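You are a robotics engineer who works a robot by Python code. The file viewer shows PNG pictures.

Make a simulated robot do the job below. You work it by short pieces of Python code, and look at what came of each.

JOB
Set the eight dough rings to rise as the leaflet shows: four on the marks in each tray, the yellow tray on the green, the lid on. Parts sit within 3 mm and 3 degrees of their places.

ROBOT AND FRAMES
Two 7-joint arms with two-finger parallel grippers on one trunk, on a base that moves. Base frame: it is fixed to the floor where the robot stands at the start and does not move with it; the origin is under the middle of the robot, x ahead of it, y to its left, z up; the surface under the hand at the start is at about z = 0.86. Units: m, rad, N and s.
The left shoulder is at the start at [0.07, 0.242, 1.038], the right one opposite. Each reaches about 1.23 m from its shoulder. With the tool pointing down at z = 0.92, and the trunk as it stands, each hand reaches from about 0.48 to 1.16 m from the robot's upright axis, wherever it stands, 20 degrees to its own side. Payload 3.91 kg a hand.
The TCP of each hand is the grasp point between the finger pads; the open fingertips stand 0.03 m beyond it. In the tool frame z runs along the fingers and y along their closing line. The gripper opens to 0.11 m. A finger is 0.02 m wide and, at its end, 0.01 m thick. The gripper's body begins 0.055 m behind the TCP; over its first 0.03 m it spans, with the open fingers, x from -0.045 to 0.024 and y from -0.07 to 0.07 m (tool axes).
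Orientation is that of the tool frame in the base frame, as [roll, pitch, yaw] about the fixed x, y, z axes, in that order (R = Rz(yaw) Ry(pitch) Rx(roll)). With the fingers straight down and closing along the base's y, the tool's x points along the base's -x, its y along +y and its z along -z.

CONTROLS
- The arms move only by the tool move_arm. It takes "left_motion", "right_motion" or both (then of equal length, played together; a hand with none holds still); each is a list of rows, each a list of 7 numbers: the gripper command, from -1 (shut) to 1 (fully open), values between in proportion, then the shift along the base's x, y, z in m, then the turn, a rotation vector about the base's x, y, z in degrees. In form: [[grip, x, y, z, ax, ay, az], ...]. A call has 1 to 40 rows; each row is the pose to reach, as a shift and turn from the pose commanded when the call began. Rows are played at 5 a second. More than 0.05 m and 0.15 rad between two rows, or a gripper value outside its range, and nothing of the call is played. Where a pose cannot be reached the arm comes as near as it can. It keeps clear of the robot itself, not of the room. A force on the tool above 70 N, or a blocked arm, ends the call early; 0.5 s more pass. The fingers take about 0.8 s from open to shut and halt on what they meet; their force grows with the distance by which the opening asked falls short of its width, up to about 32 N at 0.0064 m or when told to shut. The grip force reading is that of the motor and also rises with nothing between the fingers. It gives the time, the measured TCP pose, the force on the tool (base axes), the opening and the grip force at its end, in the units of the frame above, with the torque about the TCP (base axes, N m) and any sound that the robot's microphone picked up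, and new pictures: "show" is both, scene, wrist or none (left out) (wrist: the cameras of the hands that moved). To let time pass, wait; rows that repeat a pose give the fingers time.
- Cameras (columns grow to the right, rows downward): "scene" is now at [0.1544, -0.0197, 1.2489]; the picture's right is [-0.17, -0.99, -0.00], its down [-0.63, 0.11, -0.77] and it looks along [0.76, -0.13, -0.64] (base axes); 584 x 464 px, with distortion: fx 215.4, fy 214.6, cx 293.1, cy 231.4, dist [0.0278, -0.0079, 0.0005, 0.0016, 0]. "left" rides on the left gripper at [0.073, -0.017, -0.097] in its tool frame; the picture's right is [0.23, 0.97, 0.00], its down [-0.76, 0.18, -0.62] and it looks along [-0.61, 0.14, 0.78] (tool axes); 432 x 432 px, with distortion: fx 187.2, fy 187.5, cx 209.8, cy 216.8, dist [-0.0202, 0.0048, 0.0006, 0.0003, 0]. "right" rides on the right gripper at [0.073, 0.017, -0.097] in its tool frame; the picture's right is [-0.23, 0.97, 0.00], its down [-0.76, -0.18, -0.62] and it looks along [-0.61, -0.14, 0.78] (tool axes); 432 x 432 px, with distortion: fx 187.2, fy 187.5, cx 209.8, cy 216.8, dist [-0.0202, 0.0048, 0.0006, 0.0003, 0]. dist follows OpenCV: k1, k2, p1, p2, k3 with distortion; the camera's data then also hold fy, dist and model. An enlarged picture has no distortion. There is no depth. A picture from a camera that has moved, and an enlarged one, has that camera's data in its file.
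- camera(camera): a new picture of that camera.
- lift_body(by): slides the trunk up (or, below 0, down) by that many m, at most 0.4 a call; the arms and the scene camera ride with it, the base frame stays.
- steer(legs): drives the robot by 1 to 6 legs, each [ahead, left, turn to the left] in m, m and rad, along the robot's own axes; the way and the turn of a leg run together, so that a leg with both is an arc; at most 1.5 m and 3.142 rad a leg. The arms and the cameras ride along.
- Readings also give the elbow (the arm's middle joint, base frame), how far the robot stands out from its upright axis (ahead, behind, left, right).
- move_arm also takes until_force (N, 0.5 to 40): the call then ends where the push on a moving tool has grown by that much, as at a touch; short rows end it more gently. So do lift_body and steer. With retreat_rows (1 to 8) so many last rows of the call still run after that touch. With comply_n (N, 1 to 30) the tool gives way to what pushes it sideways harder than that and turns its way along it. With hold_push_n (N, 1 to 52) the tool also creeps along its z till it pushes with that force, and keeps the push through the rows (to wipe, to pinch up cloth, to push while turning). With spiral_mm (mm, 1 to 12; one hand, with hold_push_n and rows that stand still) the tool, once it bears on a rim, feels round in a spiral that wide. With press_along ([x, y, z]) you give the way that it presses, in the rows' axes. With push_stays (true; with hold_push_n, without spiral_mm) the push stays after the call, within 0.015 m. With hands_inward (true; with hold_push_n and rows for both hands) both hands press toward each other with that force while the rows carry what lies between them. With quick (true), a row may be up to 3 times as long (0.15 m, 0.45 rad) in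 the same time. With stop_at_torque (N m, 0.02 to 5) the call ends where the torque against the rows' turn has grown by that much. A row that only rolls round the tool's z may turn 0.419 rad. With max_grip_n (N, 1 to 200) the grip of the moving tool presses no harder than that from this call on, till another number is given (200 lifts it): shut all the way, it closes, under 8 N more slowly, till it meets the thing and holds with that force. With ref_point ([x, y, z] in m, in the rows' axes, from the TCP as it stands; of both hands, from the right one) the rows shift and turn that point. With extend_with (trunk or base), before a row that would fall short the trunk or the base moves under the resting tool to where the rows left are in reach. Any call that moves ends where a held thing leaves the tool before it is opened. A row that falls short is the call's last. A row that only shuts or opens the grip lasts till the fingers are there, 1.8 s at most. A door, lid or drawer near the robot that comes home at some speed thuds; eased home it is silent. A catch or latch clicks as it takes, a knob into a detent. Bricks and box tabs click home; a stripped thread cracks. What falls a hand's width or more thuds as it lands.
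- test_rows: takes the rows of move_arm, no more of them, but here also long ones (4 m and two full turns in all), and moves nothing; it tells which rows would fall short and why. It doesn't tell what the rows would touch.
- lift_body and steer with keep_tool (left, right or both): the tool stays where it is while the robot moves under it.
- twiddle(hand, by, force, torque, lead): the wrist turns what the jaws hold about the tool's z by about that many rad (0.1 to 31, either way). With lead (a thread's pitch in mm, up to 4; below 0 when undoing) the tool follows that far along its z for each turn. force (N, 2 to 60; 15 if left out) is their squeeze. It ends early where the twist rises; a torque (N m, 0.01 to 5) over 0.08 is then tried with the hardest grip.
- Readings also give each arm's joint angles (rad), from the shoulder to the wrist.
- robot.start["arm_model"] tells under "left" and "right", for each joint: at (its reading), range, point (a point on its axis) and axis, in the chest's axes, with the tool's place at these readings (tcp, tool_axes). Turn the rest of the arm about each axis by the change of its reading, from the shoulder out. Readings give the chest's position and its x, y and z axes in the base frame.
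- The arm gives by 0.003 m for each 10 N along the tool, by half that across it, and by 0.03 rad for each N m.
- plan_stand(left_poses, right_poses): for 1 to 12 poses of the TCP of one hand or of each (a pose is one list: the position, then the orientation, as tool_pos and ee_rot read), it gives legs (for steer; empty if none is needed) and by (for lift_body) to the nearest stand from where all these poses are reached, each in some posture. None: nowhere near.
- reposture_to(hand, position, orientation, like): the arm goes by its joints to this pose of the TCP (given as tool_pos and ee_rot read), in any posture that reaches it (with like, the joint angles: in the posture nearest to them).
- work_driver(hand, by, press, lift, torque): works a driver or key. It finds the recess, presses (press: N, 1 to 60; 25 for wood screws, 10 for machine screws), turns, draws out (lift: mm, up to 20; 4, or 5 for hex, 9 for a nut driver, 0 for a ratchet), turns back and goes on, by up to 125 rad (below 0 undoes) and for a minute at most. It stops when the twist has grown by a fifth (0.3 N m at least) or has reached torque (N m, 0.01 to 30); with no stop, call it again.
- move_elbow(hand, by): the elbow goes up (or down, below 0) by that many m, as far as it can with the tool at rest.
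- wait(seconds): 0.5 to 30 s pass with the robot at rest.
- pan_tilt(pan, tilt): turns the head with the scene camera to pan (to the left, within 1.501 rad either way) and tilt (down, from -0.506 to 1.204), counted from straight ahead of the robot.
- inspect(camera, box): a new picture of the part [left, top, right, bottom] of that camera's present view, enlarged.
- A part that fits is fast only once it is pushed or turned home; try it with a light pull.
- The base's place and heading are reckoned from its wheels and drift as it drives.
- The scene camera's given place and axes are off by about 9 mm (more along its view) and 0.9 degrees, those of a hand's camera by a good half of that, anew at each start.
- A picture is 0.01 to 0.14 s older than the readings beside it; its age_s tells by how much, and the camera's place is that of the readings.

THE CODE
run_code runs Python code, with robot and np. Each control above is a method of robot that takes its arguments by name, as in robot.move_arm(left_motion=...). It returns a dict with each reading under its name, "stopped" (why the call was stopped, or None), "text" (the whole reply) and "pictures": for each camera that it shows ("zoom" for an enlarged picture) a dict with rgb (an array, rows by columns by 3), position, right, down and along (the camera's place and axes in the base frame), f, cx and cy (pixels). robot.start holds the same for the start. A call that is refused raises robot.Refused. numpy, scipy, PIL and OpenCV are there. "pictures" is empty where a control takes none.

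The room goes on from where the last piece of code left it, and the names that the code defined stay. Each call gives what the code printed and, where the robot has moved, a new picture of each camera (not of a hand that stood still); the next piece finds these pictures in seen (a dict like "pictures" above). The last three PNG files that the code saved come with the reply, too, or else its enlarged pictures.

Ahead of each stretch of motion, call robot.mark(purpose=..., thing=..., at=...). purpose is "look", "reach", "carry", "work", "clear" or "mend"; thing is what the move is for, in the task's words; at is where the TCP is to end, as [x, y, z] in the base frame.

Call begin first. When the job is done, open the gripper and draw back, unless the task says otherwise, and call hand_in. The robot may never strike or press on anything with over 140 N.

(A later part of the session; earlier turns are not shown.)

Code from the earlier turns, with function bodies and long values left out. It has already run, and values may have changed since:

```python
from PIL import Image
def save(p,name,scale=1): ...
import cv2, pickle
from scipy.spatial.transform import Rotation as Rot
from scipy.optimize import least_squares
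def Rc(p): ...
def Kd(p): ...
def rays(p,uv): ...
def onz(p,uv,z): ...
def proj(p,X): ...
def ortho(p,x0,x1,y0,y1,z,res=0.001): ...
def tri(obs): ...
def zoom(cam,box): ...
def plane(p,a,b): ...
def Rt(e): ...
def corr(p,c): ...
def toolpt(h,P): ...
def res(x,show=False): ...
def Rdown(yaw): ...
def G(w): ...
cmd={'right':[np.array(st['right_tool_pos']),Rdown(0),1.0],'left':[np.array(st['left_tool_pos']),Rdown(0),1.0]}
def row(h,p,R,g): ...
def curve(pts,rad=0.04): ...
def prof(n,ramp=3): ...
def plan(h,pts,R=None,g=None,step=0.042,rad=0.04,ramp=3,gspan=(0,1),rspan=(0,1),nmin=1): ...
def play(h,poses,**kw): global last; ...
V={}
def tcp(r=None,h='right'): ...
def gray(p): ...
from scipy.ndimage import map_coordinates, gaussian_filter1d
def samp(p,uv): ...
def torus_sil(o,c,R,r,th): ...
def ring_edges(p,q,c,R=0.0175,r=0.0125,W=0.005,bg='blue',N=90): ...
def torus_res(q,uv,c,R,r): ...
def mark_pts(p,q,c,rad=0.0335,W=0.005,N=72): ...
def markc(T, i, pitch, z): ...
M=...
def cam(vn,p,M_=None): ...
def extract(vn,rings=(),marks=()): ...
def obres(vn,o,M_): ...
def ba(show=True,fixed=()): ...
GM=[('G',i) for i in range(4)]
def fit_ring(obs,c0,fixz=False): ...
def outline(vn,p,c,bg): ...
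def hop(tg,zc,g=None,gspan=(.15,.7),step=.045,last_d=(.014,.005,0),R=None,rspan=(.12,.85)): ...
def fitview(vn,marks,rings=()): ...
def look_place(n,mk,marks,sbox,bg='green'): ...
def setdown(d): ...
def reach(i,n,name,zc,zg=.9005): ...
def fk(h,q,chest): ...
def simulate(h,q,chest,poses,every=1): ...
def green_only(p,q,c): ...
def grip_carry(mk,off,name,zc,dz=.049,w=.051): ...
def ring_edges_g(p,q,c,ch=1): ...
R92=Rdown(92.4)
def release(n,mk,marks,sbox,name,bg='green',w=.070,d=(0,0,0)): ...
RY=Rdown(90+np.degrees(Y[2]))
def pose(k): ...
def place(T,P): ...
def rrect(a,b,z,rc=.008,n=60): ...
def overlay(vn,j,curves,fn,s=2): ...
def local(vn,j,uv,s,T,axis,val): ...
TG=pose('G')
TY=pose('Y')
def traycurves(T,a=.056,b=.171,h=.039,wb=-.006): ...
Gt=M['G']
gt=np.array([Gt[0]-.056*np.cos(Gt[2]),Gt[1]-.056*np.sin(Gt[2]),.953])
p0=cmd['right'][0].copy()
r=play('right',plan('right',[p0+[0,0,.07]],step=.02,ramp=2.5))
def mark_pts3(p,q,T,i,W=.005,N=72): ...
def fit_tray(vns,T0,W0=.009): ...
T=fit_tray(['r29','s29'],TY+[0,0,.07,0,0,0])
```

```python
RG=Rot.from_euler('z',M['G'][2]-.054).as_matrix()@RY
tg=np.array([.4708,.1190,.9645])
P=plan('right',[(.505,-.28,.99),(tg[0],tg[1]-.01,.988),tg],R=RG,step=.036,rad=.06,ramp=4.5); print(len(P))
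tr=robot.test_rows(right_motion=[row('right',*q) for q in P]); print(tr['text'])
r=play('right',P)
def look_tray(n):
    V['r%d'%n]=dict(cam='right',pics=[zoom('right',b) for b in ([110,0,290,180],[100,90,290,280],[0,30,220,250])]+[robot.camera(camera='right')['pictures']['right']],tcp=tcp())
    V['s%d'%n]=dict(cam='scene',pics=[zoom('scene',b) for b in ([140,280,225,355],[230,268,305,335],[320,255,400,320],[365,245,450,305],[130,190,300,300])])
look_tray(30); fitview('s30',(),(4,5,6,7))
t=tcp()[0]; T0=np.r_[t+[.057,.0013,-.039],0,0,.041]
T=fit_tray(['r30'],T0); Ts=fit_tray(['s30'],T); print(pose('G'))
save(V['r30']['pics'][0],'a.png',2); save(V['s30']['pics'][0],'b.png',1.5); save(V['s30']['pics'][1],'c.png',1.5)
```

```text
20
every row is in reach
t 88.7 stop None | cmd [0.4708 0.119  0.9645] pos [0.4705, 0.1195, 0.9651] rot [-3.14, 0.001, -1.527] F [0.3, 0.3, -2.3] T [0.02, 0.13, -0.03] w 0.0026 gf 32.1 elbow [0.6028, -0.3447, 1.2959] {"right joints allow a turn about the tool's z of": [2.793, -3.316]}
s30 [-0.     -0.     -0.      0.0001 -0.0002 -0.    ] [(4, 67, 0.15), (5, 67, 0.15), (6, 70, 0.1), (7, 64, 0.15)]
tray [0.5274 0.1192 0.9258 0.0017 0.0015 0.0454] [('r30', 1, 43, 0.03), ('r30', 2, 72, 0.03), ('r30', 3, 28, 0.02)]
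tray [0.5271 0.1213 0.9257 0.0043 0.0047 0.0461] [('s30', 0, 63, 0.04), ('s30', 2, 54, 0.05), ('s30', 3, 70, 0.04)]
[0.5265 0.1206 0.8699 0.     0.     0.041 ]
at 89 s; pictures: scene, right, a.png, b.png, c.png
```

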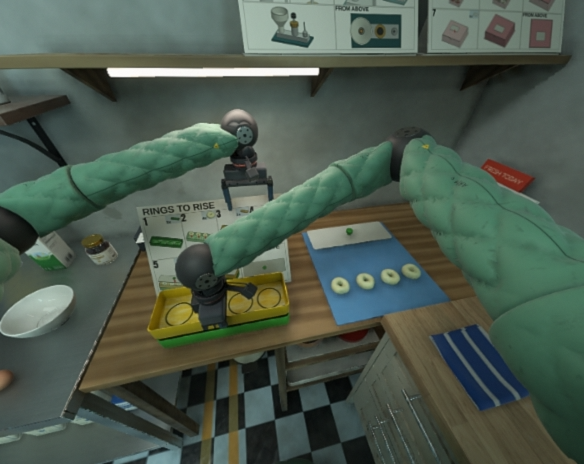

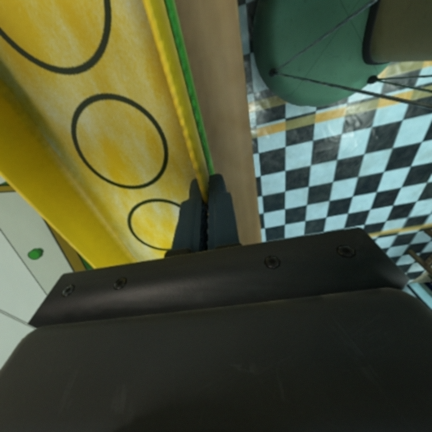

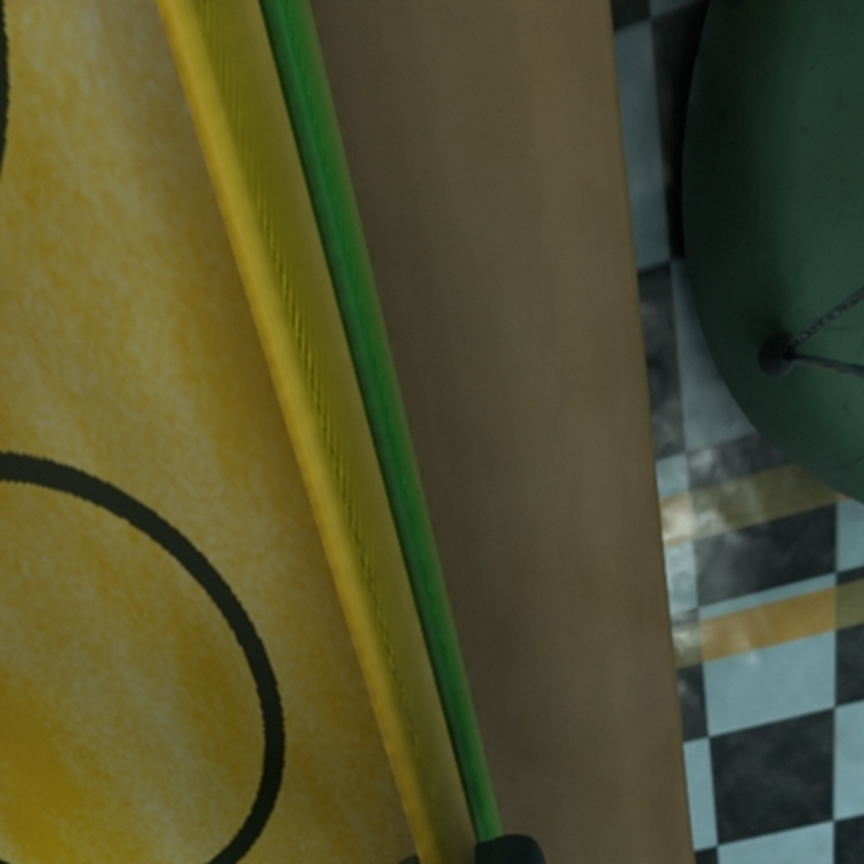

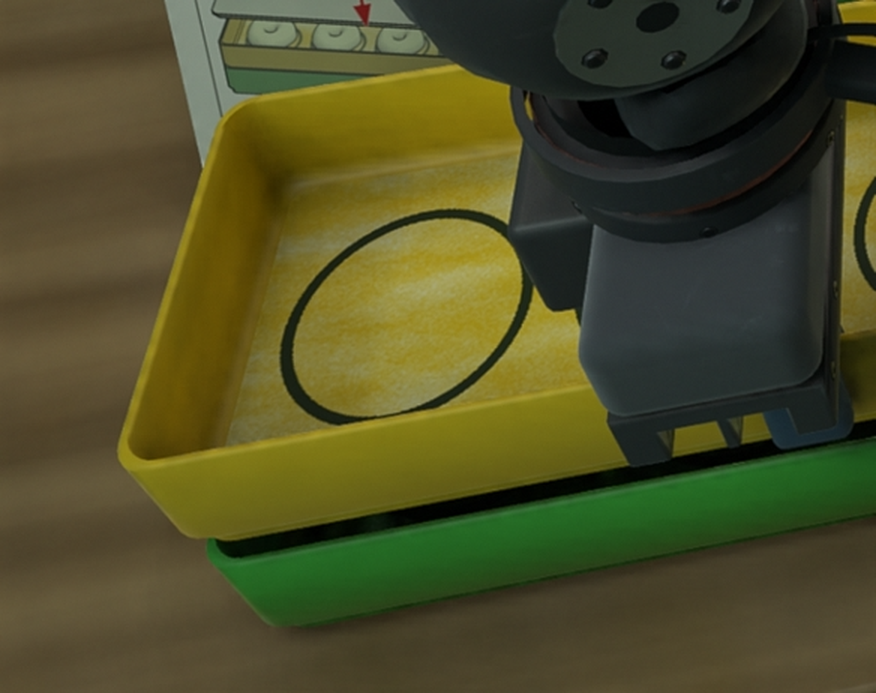

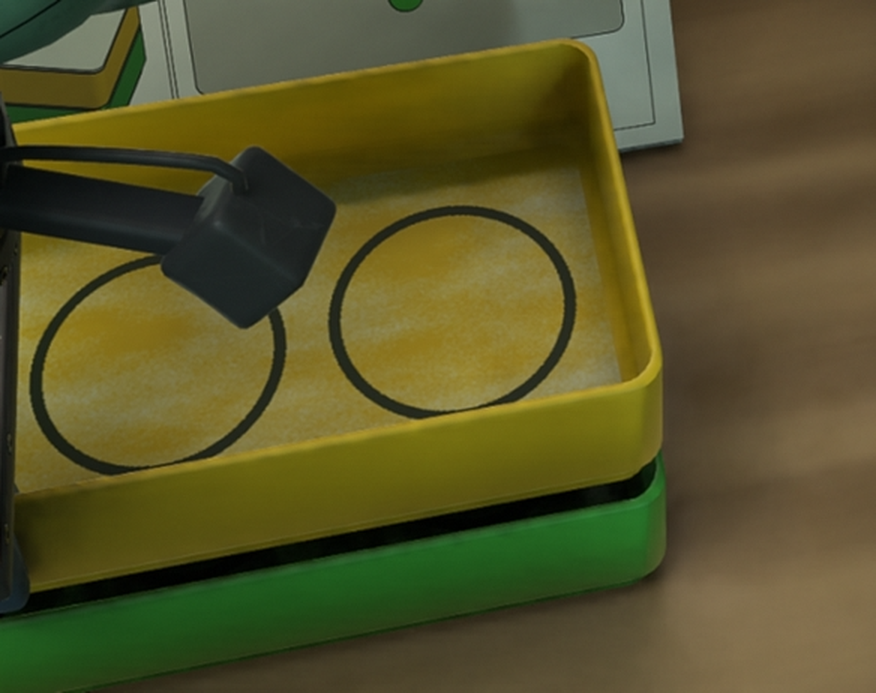

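```python
def edge_off(vn,j,T,P,n,W=.003,ch=None,sign=0):
    # offset (mm) along local n of the strongest colour edge near local points P
    p=V[vn]['pics'][j]; q=cam(vn,p); d=np.arange(-W,W,.00005); out=[]
    for X in np.atleast_2d(P):
        s=samp(p,proj(q,place(T,X+d[:,None]*np.array(n))))
        if np.isnan(s).any(): out.append(np.nan); continue
        g=gaussian_filter1d(s,5,axis=0,order=1); g=np.linalg.norm(g,axis=1) if ch is None else sign*g[:,ch]
        out.append(d[np.argmax(g)]*1000)
    return np.round(out,1)
def rimcheck(vn,T,name):
    print(name,vn,'near inner L',edge_off(vn,0,T,[(-.055,y,.038) for y in (.155,.15,.145,.08)],(1,0,0)),'R',edge_off(vn,1,T,[(-.055,y,.038) for y in (-.08,-.145,-.15,-.155)],(1,0,0)),
      'right end',edge_off(vn,1,T,[(-.05,-.17,z) for z in (.036,.032,.028)],(0,1,0)),'left end',edge_off(vn,0,T,[(-.055,.1675,z) for z in (.034,.03,.026)],(0,1,0)))
TG=pose('G')
rimcheck('s27',TG,'green'); rimcheck('s30',TG,'green'); rimcheck('s30',Ts,'yellow')
print('hand: green bottom edge',edge_off('r30',0,TG,[(-.056,y,-.004) for y in (-.02,-.04,-.06,-.08,-.1)],(1,0,0)),'yellow bottom edge',edge_off('r30',0,T,[(-.056,y,-.004) for y in (-.02,-.04,-.06,-.08,-.09)],(1,0,0)))
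def traycurves(T,a=.0575,b=.17,h=.038): return [(place(T,rrect(a,b,h)),(255,0,0)),(place(T,rrect(a-.0025,b-.0025,h,.0055)),(255,0,255))]
overlay('s30',0,traycurves(TG)+traycurves(Ts),'a.png',1.7); overlay('s30',1,traycurves(TG)+traycurves(Ts),'b.png',1.7)
```

```text
green s27 near inner L [ 0.4  0.4  0.4 -2.1] R [ 0.2 -2.4 -2.4  0.3] right end [0.6 1.3 0.4] left end [-1.1 -1.2 -1.3]
green s30 near inner L [0.3 0.4 0.6 0.5] R [0.9 0.6 0.8 0.7] right end [0.7 0.7 0.6] left end [-1.  -1.1 -1.2]
yellow s30 near inner L [ 0.2  0.3  0.2 -2.1] R [-2.  -2.4  0.2  0.1] right end [0.6 1.7 0.5] left end [-0.3 -0.4 -0.4]
hand: green bottom edge [-0.7 -0.7 -0.7 -0.7 -0.7] yellow bottom edge [-1. -1. -1. -1. -1.]
at 89 s; pictures: a.png, b.png
```

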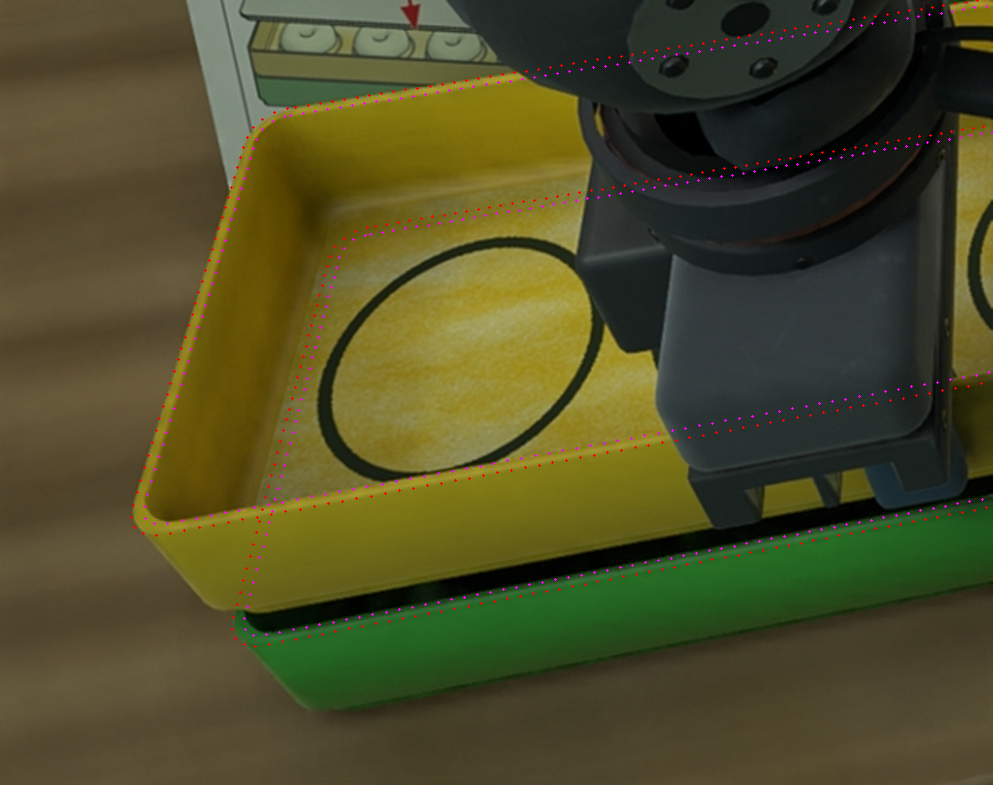

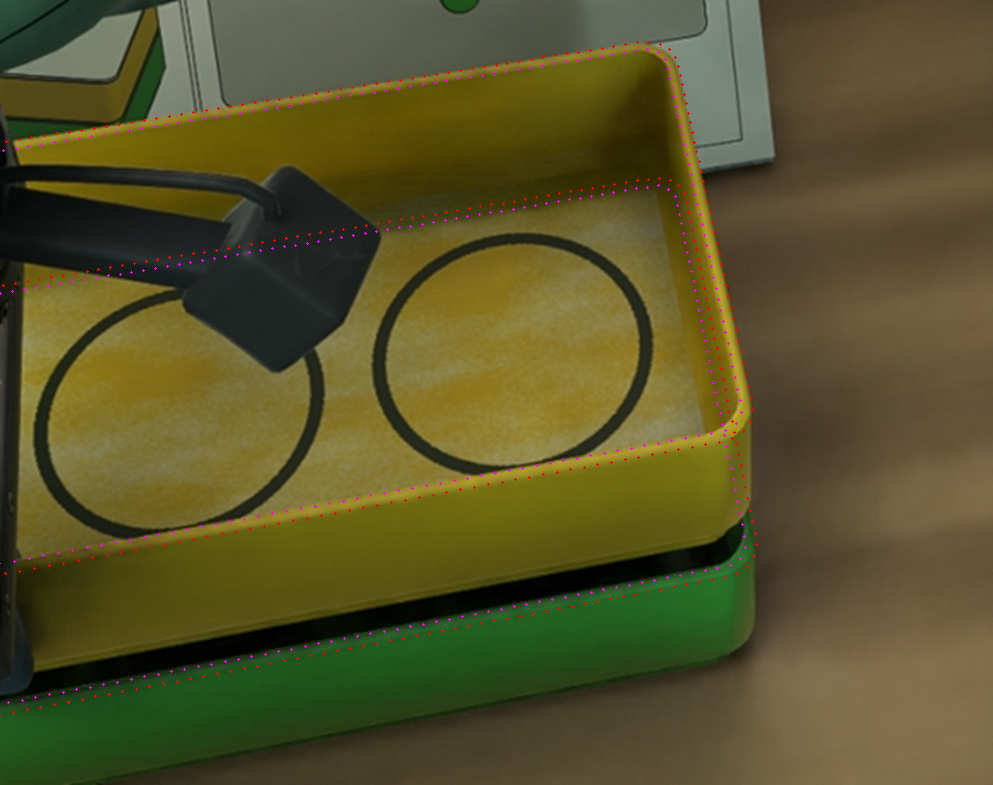

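```python
RG2=Rot.from_rotvec([-.002,-.001,-.004]).as_matrix()@RG
p0=cmd['right'][0].copy(); d=np.array([-.0005,-.0007,0])
keep=p0+d
r=play('right',[(p0+d+[0,0,-z],RG2,-1) for z in (.003,.0055,.008,.0105,.0125,.0145)],until_force=5)
print(r['text'][:200])
look_tray(31); fitview('s31',(),(4,5,6,7))
t=tcp()[0]; T0=np.r_[t+[.057,.0013,-.039],0,0,.041]
T=fit_tray(['r31'],T0); Ts=fit_tray(['s31'],T); print(pose('G')); rimcheck('s31',TG,'green')
save(V['r31']['pics'][0],'a.png',2); save(V['s31']['pics'][0],'b.png',1.5); save(V['s31']['pics'][1],'c.png',1.5)
```

```text
t 90.6 stop stopped in row 6 (right hand): the force on the tool changed by as much as was asked; the commanded pose now lies on the row's line, as far along as the tool got | cmd [0.4703 0.1183 0.95  ] pos [0.469, 0.1186, 0.9522] rot [-3.141, 0.0, -1.534] F [-0.4, 0.4, -1.3] T [0.08, 0.11, 0.03] w 0.0026 gf 31.9 elbow [0.6023, -0.3416, 1.2847] {"right joints allow a turn about the tool's z of": [2.793, -3.316], 'stopped in row 6 (right hand)': "the force on the tool changed by as much as was asked; the commanded pose now lies on the row's line, as far along as the tool got"}
t: 90.6
left_tool_pos: [0.7402, 0.0286, 1.134]
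left_ee_rot: [-3.14, -0.002, -3.141]
left_ft_force: [0.1, -0.2, -0.1]
left_ft_torque: [-0.02, 0.0, 0.0]
left_gripper_width: 0.1098
left_finger_force: 0.1
s31 [-0. -0. -0. -0.  0.  0.] [(4, 66, 0.15), (5, 67, 0.15), (6, 70, 0.1), (7, 64, 0.15)]
tray [ 0.5251  0.1189  0.9137 -0.002  -0.0004  0.0408] [('r31', 1, 43, 0.02), ('r31', 2, 72, 0.03), ('r31', 3, 28, 0.02)]
tray [0.5261 0.1189 0.9128 0.0007 0.0025 0.0405] [('s31', 0, 64, 0.04), ('s31', 2, 52, 0.05), ('s31', 3, 72, 0.04)]
[0.5265 0.1206 0.8699 0.     0.     0.041 ]
green s31 near inner L [-0.3 -0.3 -0.3 -0.4] R [-0.6 -0.6 -0.6 -0.6] right end [-0.2  1.6  2. ] left end [-2.  -2.  -2.1]
at 91 s; pictures: scene, right, a.png, b.png, c.png
```

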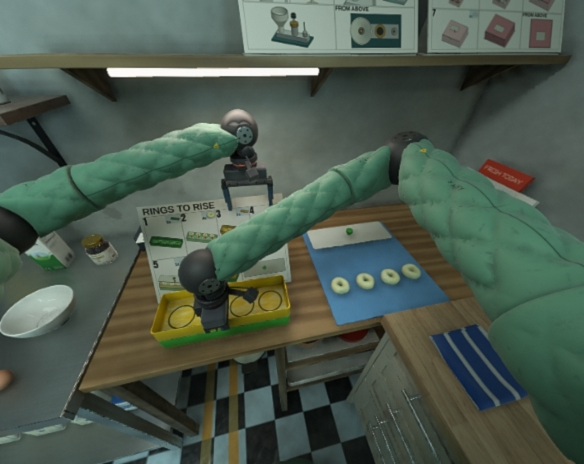

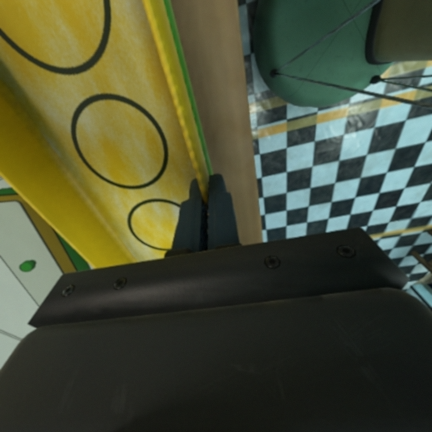

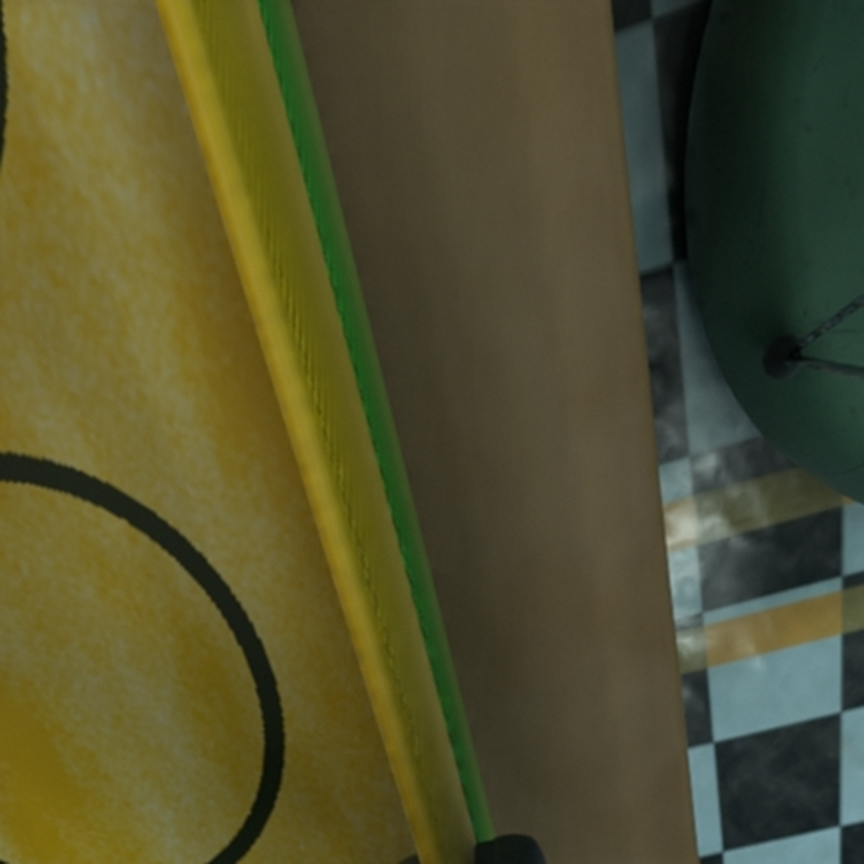

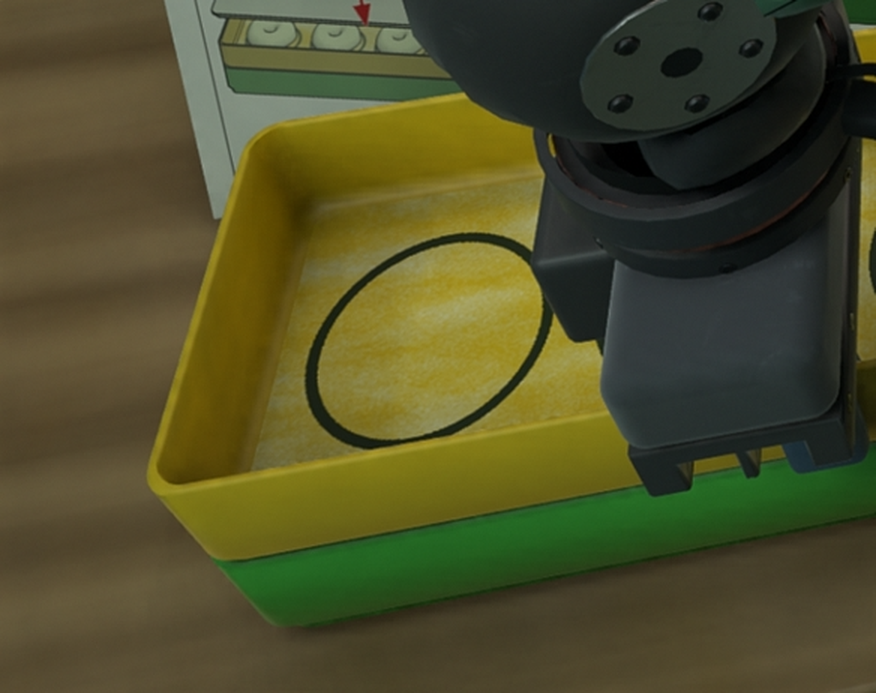

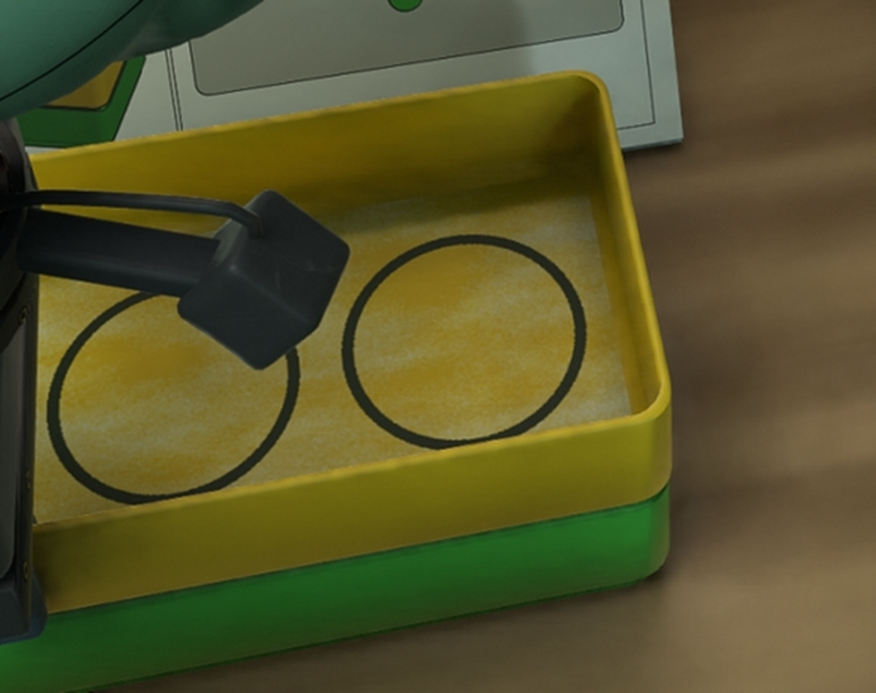

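```python
cmd['right'][0]=np.array([keep[0],keep[1],.9518]); p0=cmd['right'][0].copy()
robot.mark(purpose='clear',thing='yellow tray',at=[float(p0[0]),float(p0[1]),1.02])
r=play('right',[(p0+[0,0,-.0004],RG2,G(.022))])
Rr=R92
def reach(i,n,name,zc,zg=.8998,gspan=(.15,.6)):
    c=M['ring%d'%i]; p0=cmd['right'][0]; tg=np.array([c[0]+.001,c[1]-.0015,zg])
    robot.mark(purpose='reach',thing=name,at=[float(c[0]),float(c[1]),zg])
    play('right',plan('right',[(p0[0],p0[1],zc),(tg[0],tg[1],.995),tg],R=Rr,g=G(.076),gspan=gspan,rspan=(.15,.8),step=.045,rad=.035,ramp=4.5),max_grip_n=8)
    vn='r%d'%n; V[vn]=dict(cam='right',pics=[zoom('right',[130,100,300,270])],tcp=tcp()); save(V[vn]['pics'][0],'a.png',2)
    o=outline(vn,V[vn]['pics'][0],np.r_[c,M['zr']],'blue'); print(o,'ring-tcp',o[0]-tcp()[0]); return o[0]-tcp()[0]
if r['right_gripper_width']>.018:
    off=reach(4,32,'fifth dough ring',1.03)
    V['s32']=dict(cam='scene',pics=[zoom('scene',b) for b in ([140,280,225,355],[230,268,305,335],[185,275,270,345],[295,205,400,265])])
    Ts=fit_tray(['s32'],Ts,.005); rimcheck('s32',TG,'green'); rimcheck('s32',Ts,'yellow')
    save(V['s32']['pics'][0],'b.png',1.5); save(V['s32']['pics'][1],'c.png',1.5)
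```

```text
t 91.3 stop None | cmd [0.4703 0.1183 0.9514] pos [0.47, 0.1192, 0.9507] rot [3.141, -0.001, -1.534] F [0.9, 0.3, 0.0] T [-0.01, -0.03, 0.01] w 0.0216 gf 0.1 elbow [0.6048, -0.3396, 1.2875] {"right joints allow a turn about the tool's z of": [2.793, -3.316]}
t 95.5 stop None | cmd [ 0.5742 -0.2343  0.8998] pos [0.5722, -0.2332, 0.9002] rot [3.139, 0.002, -1.532] F [-0.7, 0.1, 0.1] T [0.0, 0.0, 0.0] w 0.0745 gf 0.1 elbow [0.403, -0.672, 1.2735] {"right joints allow a turn about the tool's z of": [3.316, -2.618]}
(array([ 0.5747, -0.232 ,  0.878 ]), np.float64(0.0005575742323935789), 65, array([58.2, 59.2, 60.1, 59.8, 59.3, 59.4, 59.4, 59.4, 59.6, 59.9, 59.8, 59. ])) ring-tcp [ 0.0025  0.0012 -0.0222]
tray [0.5261 0.1189 0.9125 0.0014 0.0014 0.0415] [('s32', 0, 72, 0.04), ('s32', 1, 72, 0.11), ('s32', 2, 72, 0.04), ('s32', 3, 72, 0.05)]
green s32 near inner L [-0.5 -0.5 -0.5 -0.5] R [-0.6 -0.6 -0.7 -0.7] right end [-0.4  1.5 -0.5] left end [-1.9 -2.  -2. ]
yellow s32 near inner L [ 0.4  0.4  0.4 -2. ] R [ 0.2  0.3 -2.3  0.2] right end [0.8 1.7 0.6] left end [-0.4 -0.5 -0.4]
at 96 s; pictures: scene, right, a.png, b.png, c.png
```

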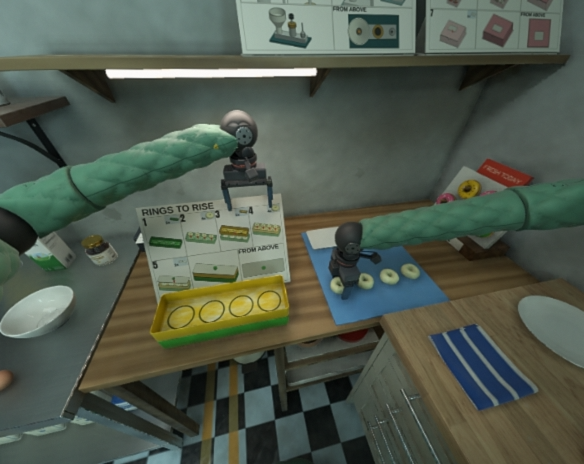

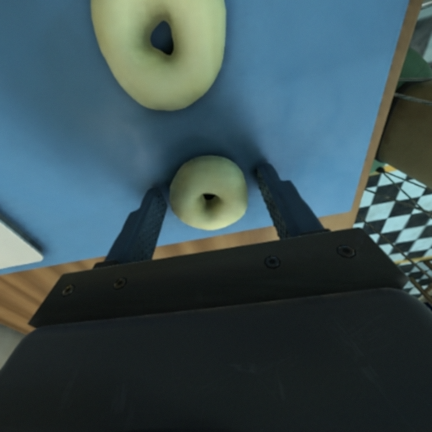

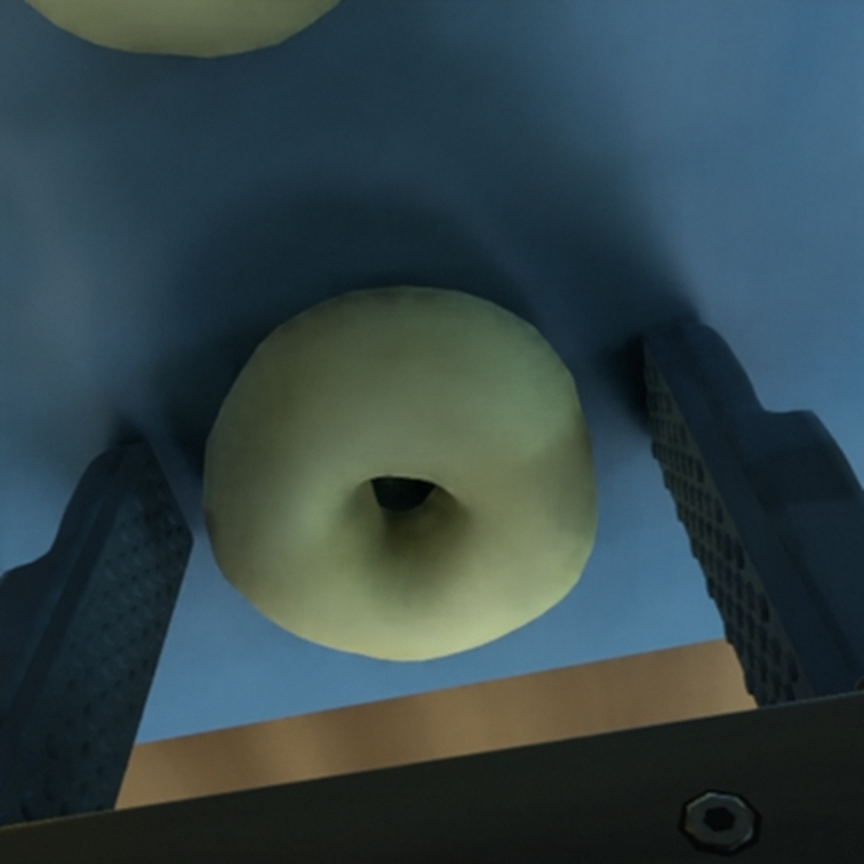

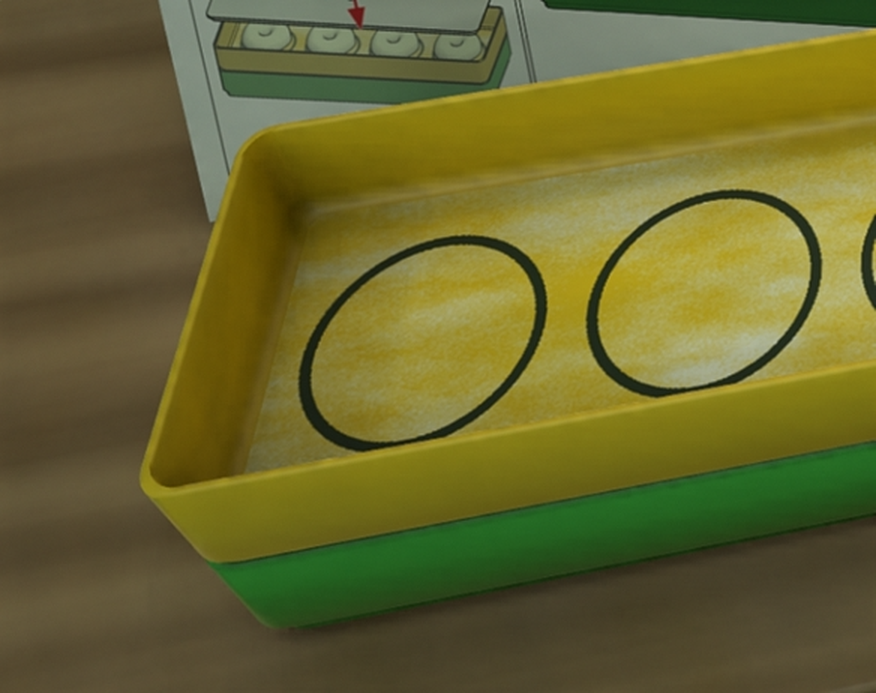

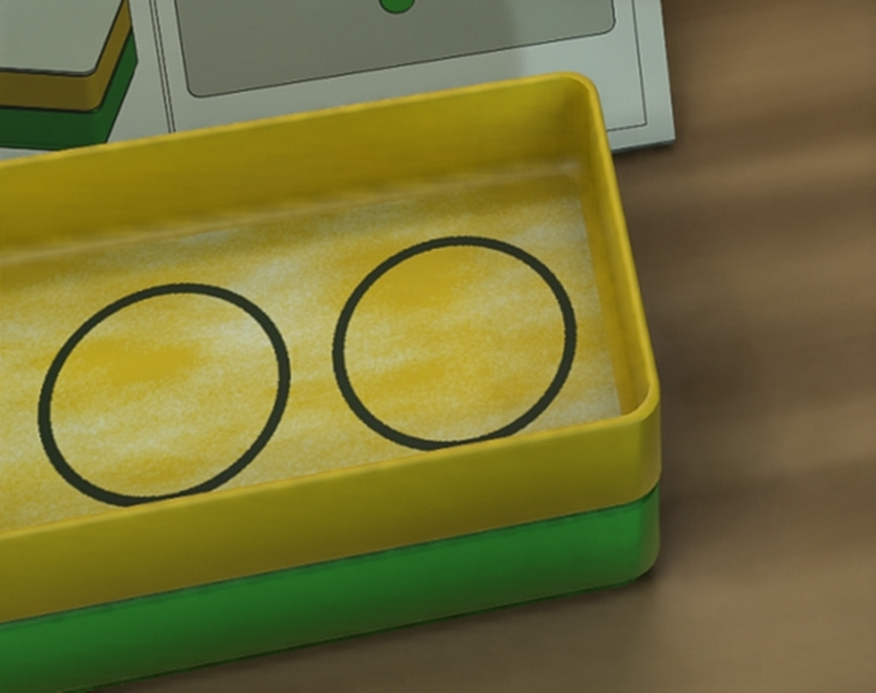

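```python
M['U']=np.array([.5261,.1192,.0412]); M['zu']=np.array([.9128]); UM=[('U',i) for i in range(4)]
def close_ring(off,w=.046):
    d=np.array([off[0]*.6,off[1]*.7,.8992-tcp()[0][2]]); p0=cmd['right'][0]+d
    return play('right',[(p0,Rr,G(v)) for v in (.064,.054,w)])
r=close_ring(off)
V['r33']=dict(cam='right',pics=[zoom('right',[130,100,300,270])],tcp=tcp()); save(V['r33']['pics'][0],'c.png',2)
def carry_plan(mk,dz=.046):
    p0=cmd['right'][0]; tg=np.array([mk[0]+.001,mk[1]-.0003,mk[2]+dz]); zc=1.012
    y1=-.125; x1=np.interp(y1,[p0[1],-.03],[p0[0],.533])
    return plan('right',[(p0[0],p0[1],.945),(x1,y1,zc),(tg[0],tg[1],zc+.004),tg],step=.066,rad=.035,ramp=3.6)
mk=markc(M['U'],0,.08,M['zu'][0]); P=carry_plan(mk); print(np.array([q[0] for q in P]))
print(robot.test_rows(right_motion=[row('right',*q) for q in P])['text'])
```

```text
t 98.3 stop None | cmd [ 0.5757 -0.2334  0.8988] pos [0.5727, -0.232, 0.8996] rot [3.14, 0.004, -1.532] F [0.0, -0.8, 1.5] T [-0.01, -0.02, -0.01] w 0.0461 gf 1.7 elbow [0.4001, -0.6748, 1.274] {'left_mean force': [0.17, 0.01, -0.02], 'right_mean force': [-0.06, -0.06, 0.12], "right joints allow a turn about the tool's z of": [3.316, -2.618]}
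[[ 0.5757 -0.2334  0.9116]
 [ 0.5738 -0.2245  0.9407]
 [ 0.5662 -0.1884  0.9728]
 [ 0.5551 -0.132   1.0041]
 [ 0.5481 -0.0675  1.0126]
 [ 0.5425 -0.0021  1.0134]
 [ 0.537   0.0634  1.0141]
 [ 0.5315  0.1288  1.0148]
 [ 0.5259  0.1943  1.0155]
 [ 0.5225  0.2348  0.9984]
 [ 0.5222  0.2388  0.9697]
 [ 0.5222  0.2388  0.9588]]
every row is in reach
at 98 s; pictures: scene, right, c.png
```

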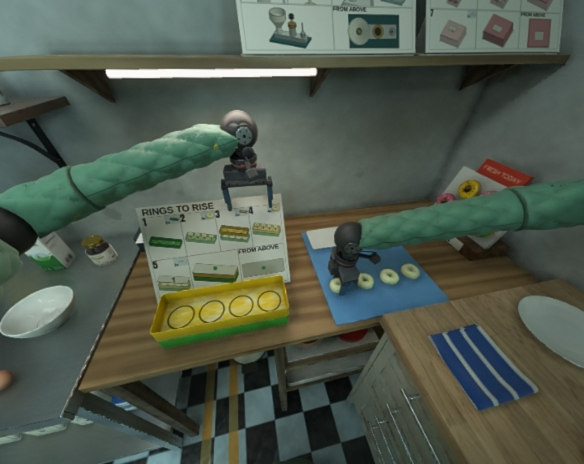

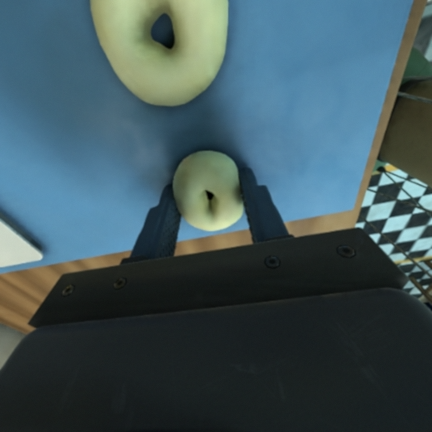

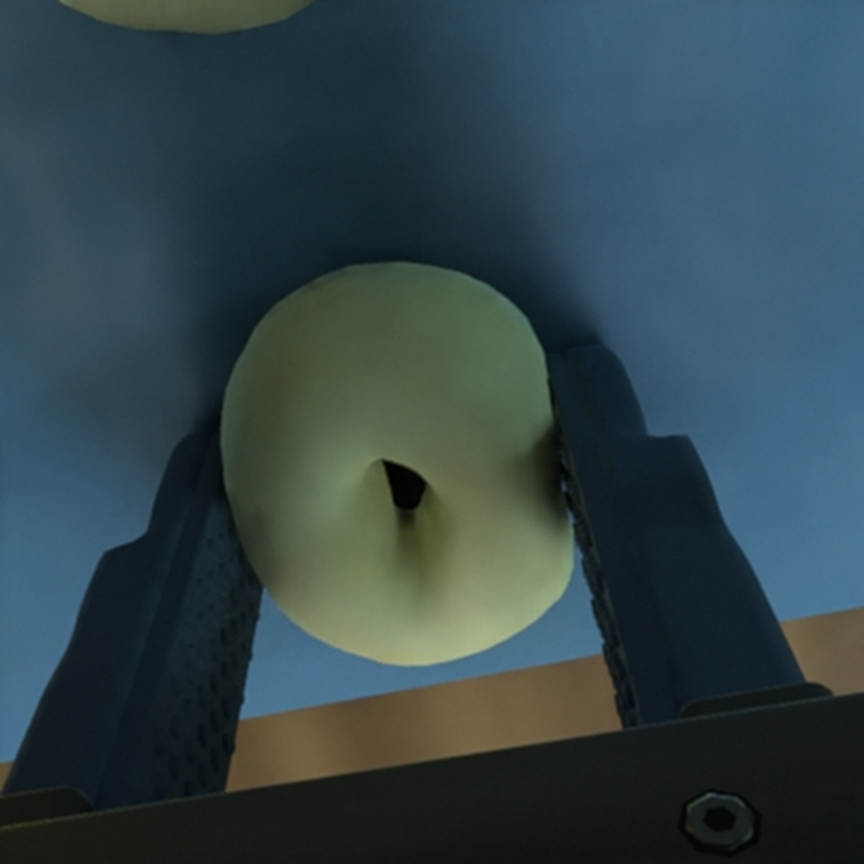

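```python
robot.mark(purpose='carry',thing='fifth dough ring',at=[float(mk[0]),float(mk[1]),.95])
r=play('right',P,quick=True)
c,obs=look_place(34,mk,UM[:3],[140,270,240,350],bg='yellow')
```

```text
t 101.8 stop None | cmd [0.5222 0.2388 0.9588] pos [0.5218, 0.2381, 0.9597] rot [3.14, 0.002, -1.532] F [0.0, 0.2, -1.5] T [0.0, -0.03, -0.01] w 0.0457 gf 0.3 elbow [0.6098, -0.2433, 1.2574] {"right joints allow a turn about the tool's z of": [2.793, -3.142]}
r34 [-0.0002 -0.0001 -0.0001  0.0004  0.0001 -0.0009] [(('U', 0), 34, 0.06), (('U', 1), 26, 0.09)]
s34 [-0.      0.     -0.      0.0007 -0.0006 -0.0011] [(('U', 0), 42, 0.15), (('U', 1), 72, 0.11), (('U', 2), 33, 0.05)]
ring-mark [-0.0029 -0.0033  0.0262] ring-tcp [-0.0035 -0.0023 -0.0207] 0.0016819693981472358 [77, 55]
at 102 s; pictures: scene, right, a.png, b.png
```

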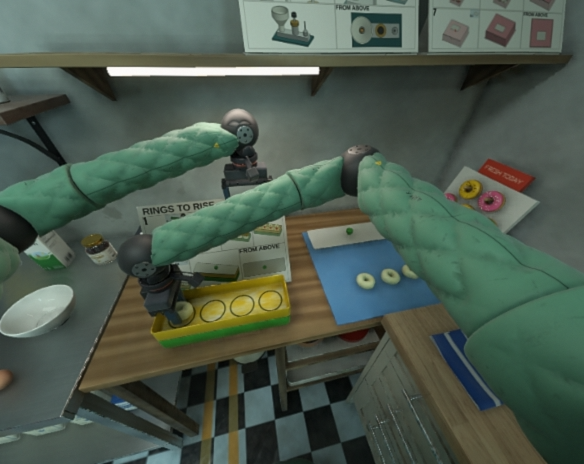

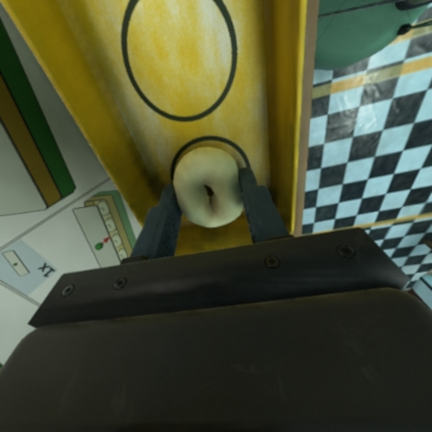

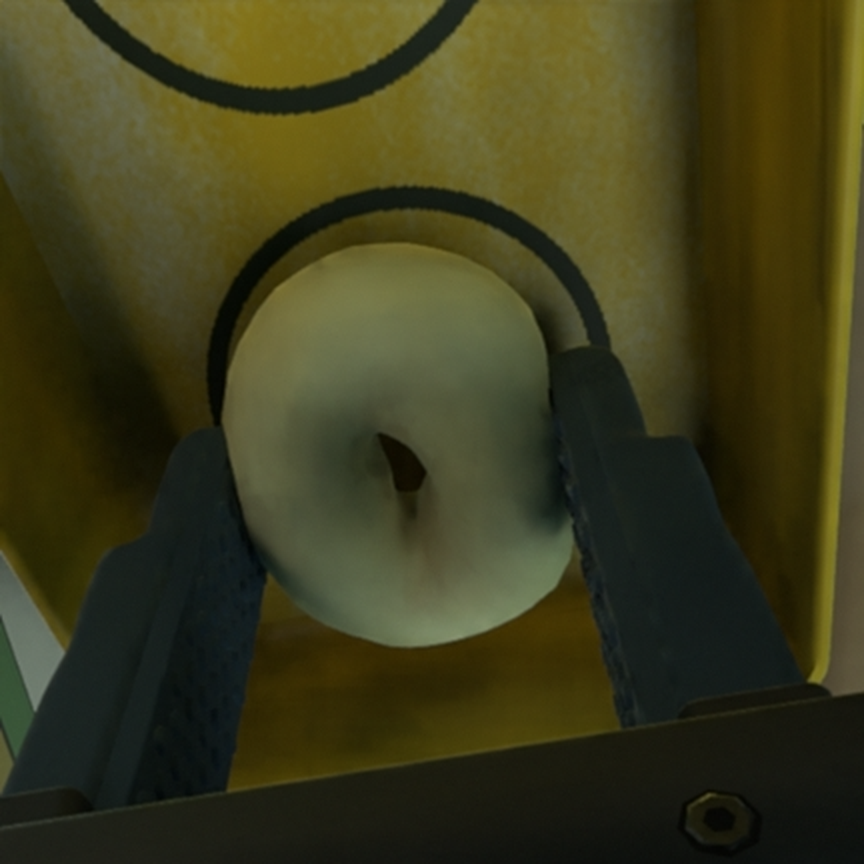

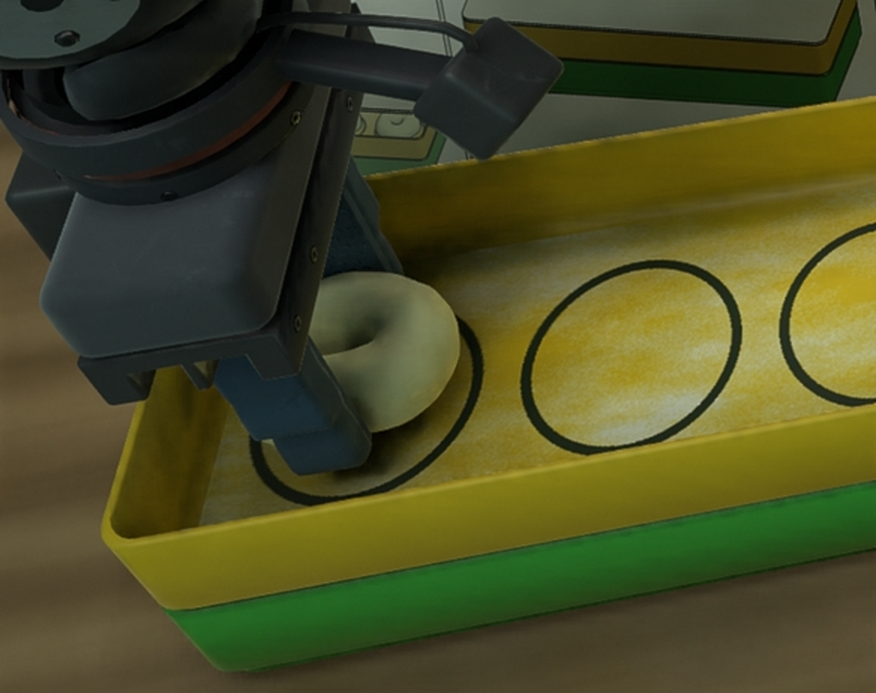

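```python
_old_edges=ring_edges
def ring_edges(p,q,c,R=0.0175,r=0.0125,W=0.005,bg='blue',N=90,ends=None):
    if bg!='yellow': return _old_edges(p,q,c,R,r,W,bg,N)
    th=np.linspace(0,2*np.pi,N,endpoint=False)
    if ends is not None: th=th[np.abs(np.cos(th)*ends[0]+np.sin(th)*ends[1])>.7]
    C,n=torus_sil(q['position'],np.array(c),R,r,th); d=np.arange(-W,W,0.0001); out=[]
    UV=proj(q,(C[:,None]+n[:,None]*(r+d)[None,:,None]).reshape(-1,3)).reshape(len(th),len(d),2); SS=samp(p,UV)
    for uv,s in zip(UV,SS):
        if np.isnan(s).any() or s[5,0]<s[5,2]*1.05: continue
        g=np.linalg.norm(gaussian_filter1d(np.log(s+15),3,axis=0,order=1),axis=1)
        pk=[i for i in range(8,len(d)-8) if g[i]>=g[i-1] and g[i]>g[i+1] and g[i]>max(.018,.22*g.max())]
        if pk: out.append(uv[pk[0]])
    return np.array(out).reshape(-1,2)
def held_fit(n,mk,z0=-.026):
    t,R=V['r%d'%n]['tcp']; u=R[:,0]; x=np.array([0,z0])
    cc=lambda x:t+u*x[0]+[0,0,x[1]]
    for it in range(3):
        obs=[]
        for vn in ('r%d'%n,'s%d'%n):
            p=V[vn]['pics'][0]; q=cam(vn,p); obs.append((q,ring_edges(p,q,cc(x),M['R'][0]+.001,M['r'][0],bg='yellow',W=.005,ends=u)))
        f=lambda x:np.r_[np.concatenate([torus_res(q,uv,cc(x),M['R'][0]+x[2],M['r'][0]) for q,uv in obs if len(uv)]),(x[1]-z0)*.7]
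        x=least_squares(f,np.r_[x[:2],.001],loss='soft_l1',f_scale=.0007,x_scale=.001).x
    for (q,uv),vn,fn,s in zip(obs,('r%d'%n,'s%d'%n),('a.png','b.png'),(2,1.5)):
        im=cv2.resize(np.asarray(V[vn]['pics'][0]['rgb']),None,fx=s,fy=s,interpolation=cv2.INTER_CUBIC)
        for w in uv: cv2.circle(im,tuple(int(round(v)) for v in (w+.5)*s-.5),2,(255,0,0),-1)
        Image.fromarray(im).save(fn)
    dv=Rc(V['r%d'%n]['pics'][0])@M['v_r%d'%n][:3]
    print('held',x,'ring-mark',cc(x)-mk,'view shift',dv); return cc(x)-mk
d=held_fit(34,mk)
```

```text
held [-0.0011 -0.0255  0.0019] ring-mark [0.0006 0.0001 0.0214] view shift [ 0.0002 -0.0002 -0.    ]
at 102 s; pictures: a.png, b.png
```

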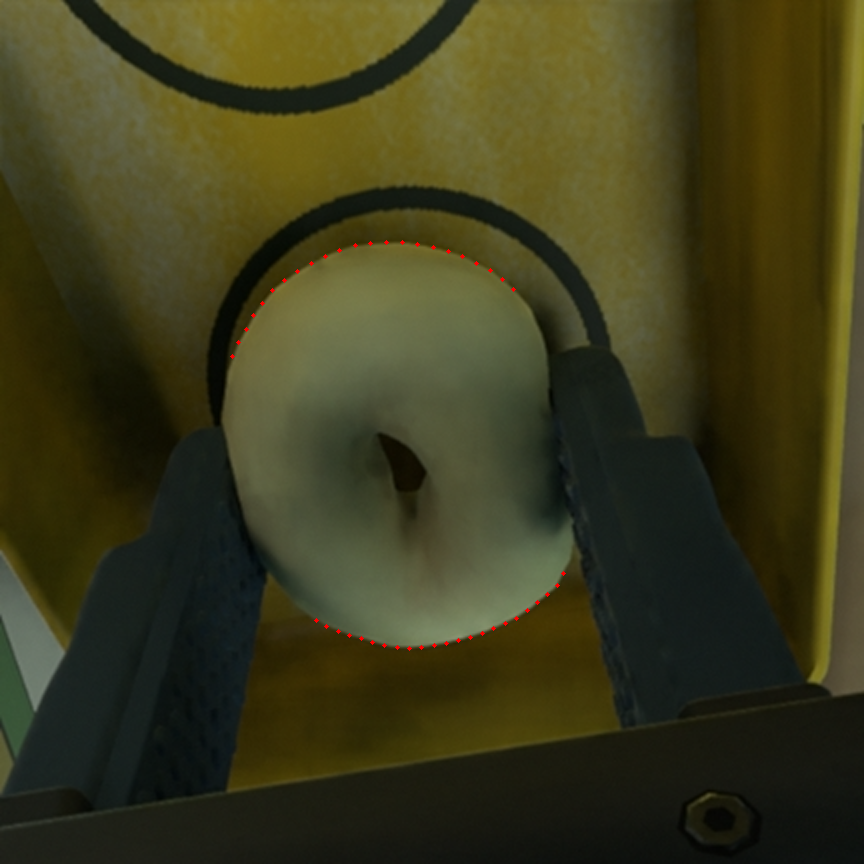

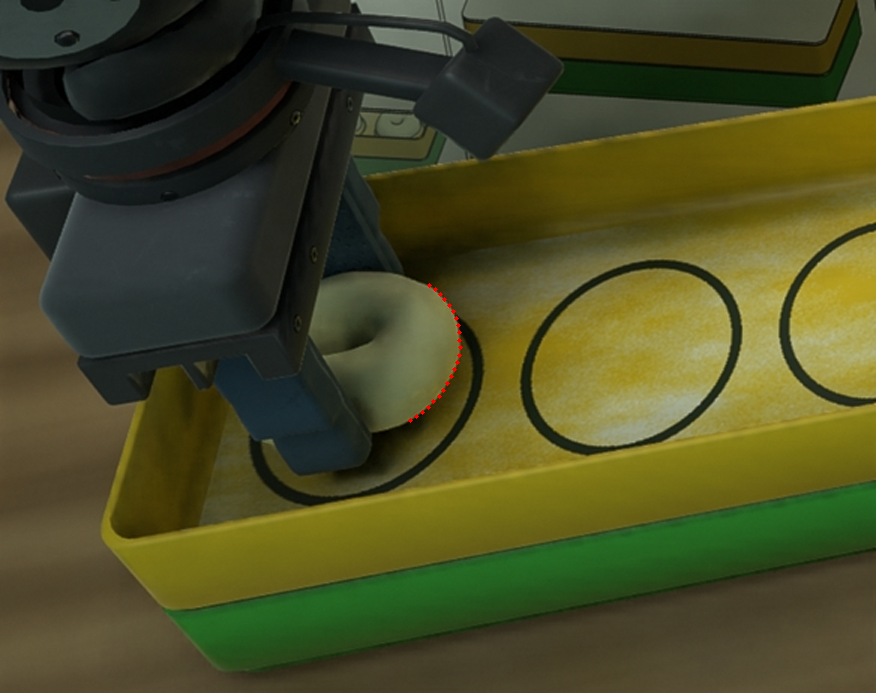

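```python
def look_held(n,mk,marks,sbox,z0=-.0255):
    V['r%d'%n]=dict(cam='right',pics=[zoom('right',b) for b in ([130,100,300,270],[100,0,260,160])],tcp=tcp())
    V['s%d'%n]=dict(cam='scene',pics=[zoom('scene',sbox)])
    fitview('r%d'%n,marks); fitview('s%d'%n,marks)
    return held_fit(n,mk,z0)
r=setdown([-.0008,-.0005,-.0095])
d=look_held(35,mk,UM[:3],[140,270,240,350],mk[2]+.012-tcp()[0][2])
if np.linalg.norm(d[:2])<.0014: release(36,mk,UM[:3],[140,270,240,350],'fifth dough ring',bg='yellow',w=.067)
```

```text
t 103.1 stop None | cmd [0.5214 0.2383 0.9493] pos [0.5192, 0.2381, 0.9492] rot [3.14, 0.001, -1.532] F [0.0, -0.6, -0.6] T [-0.01, -0.03, 0.03] w 0.0457 gf 0.6 elbow [0.6104, -0.2424, 1.2514] {"right joints allow a turn about the tool's z of": [2.793, -3.142]}
r35 [ 0.      0.0008 -0.0001 -0.      0.0004 -0.0008] [(('U', 0), 31, 0.07), (('U', 1), 50, 0.1)]
s35 [-0.0001  0.0001  0.0001  0.0008 -0.0008 -0.0016] [(('U', 0), 41, 0.18), (('U', 1), 72, 0.14), (('U', 2), 33, 0.05)]
held [-0.0002 -0.0239  0.0013] ring-mark [-0.002  -0.0008  0.0125] view shift [0.0001 0.0006 0.0006]
at 103 s; pictures: scene, right, a.png, b.png
```

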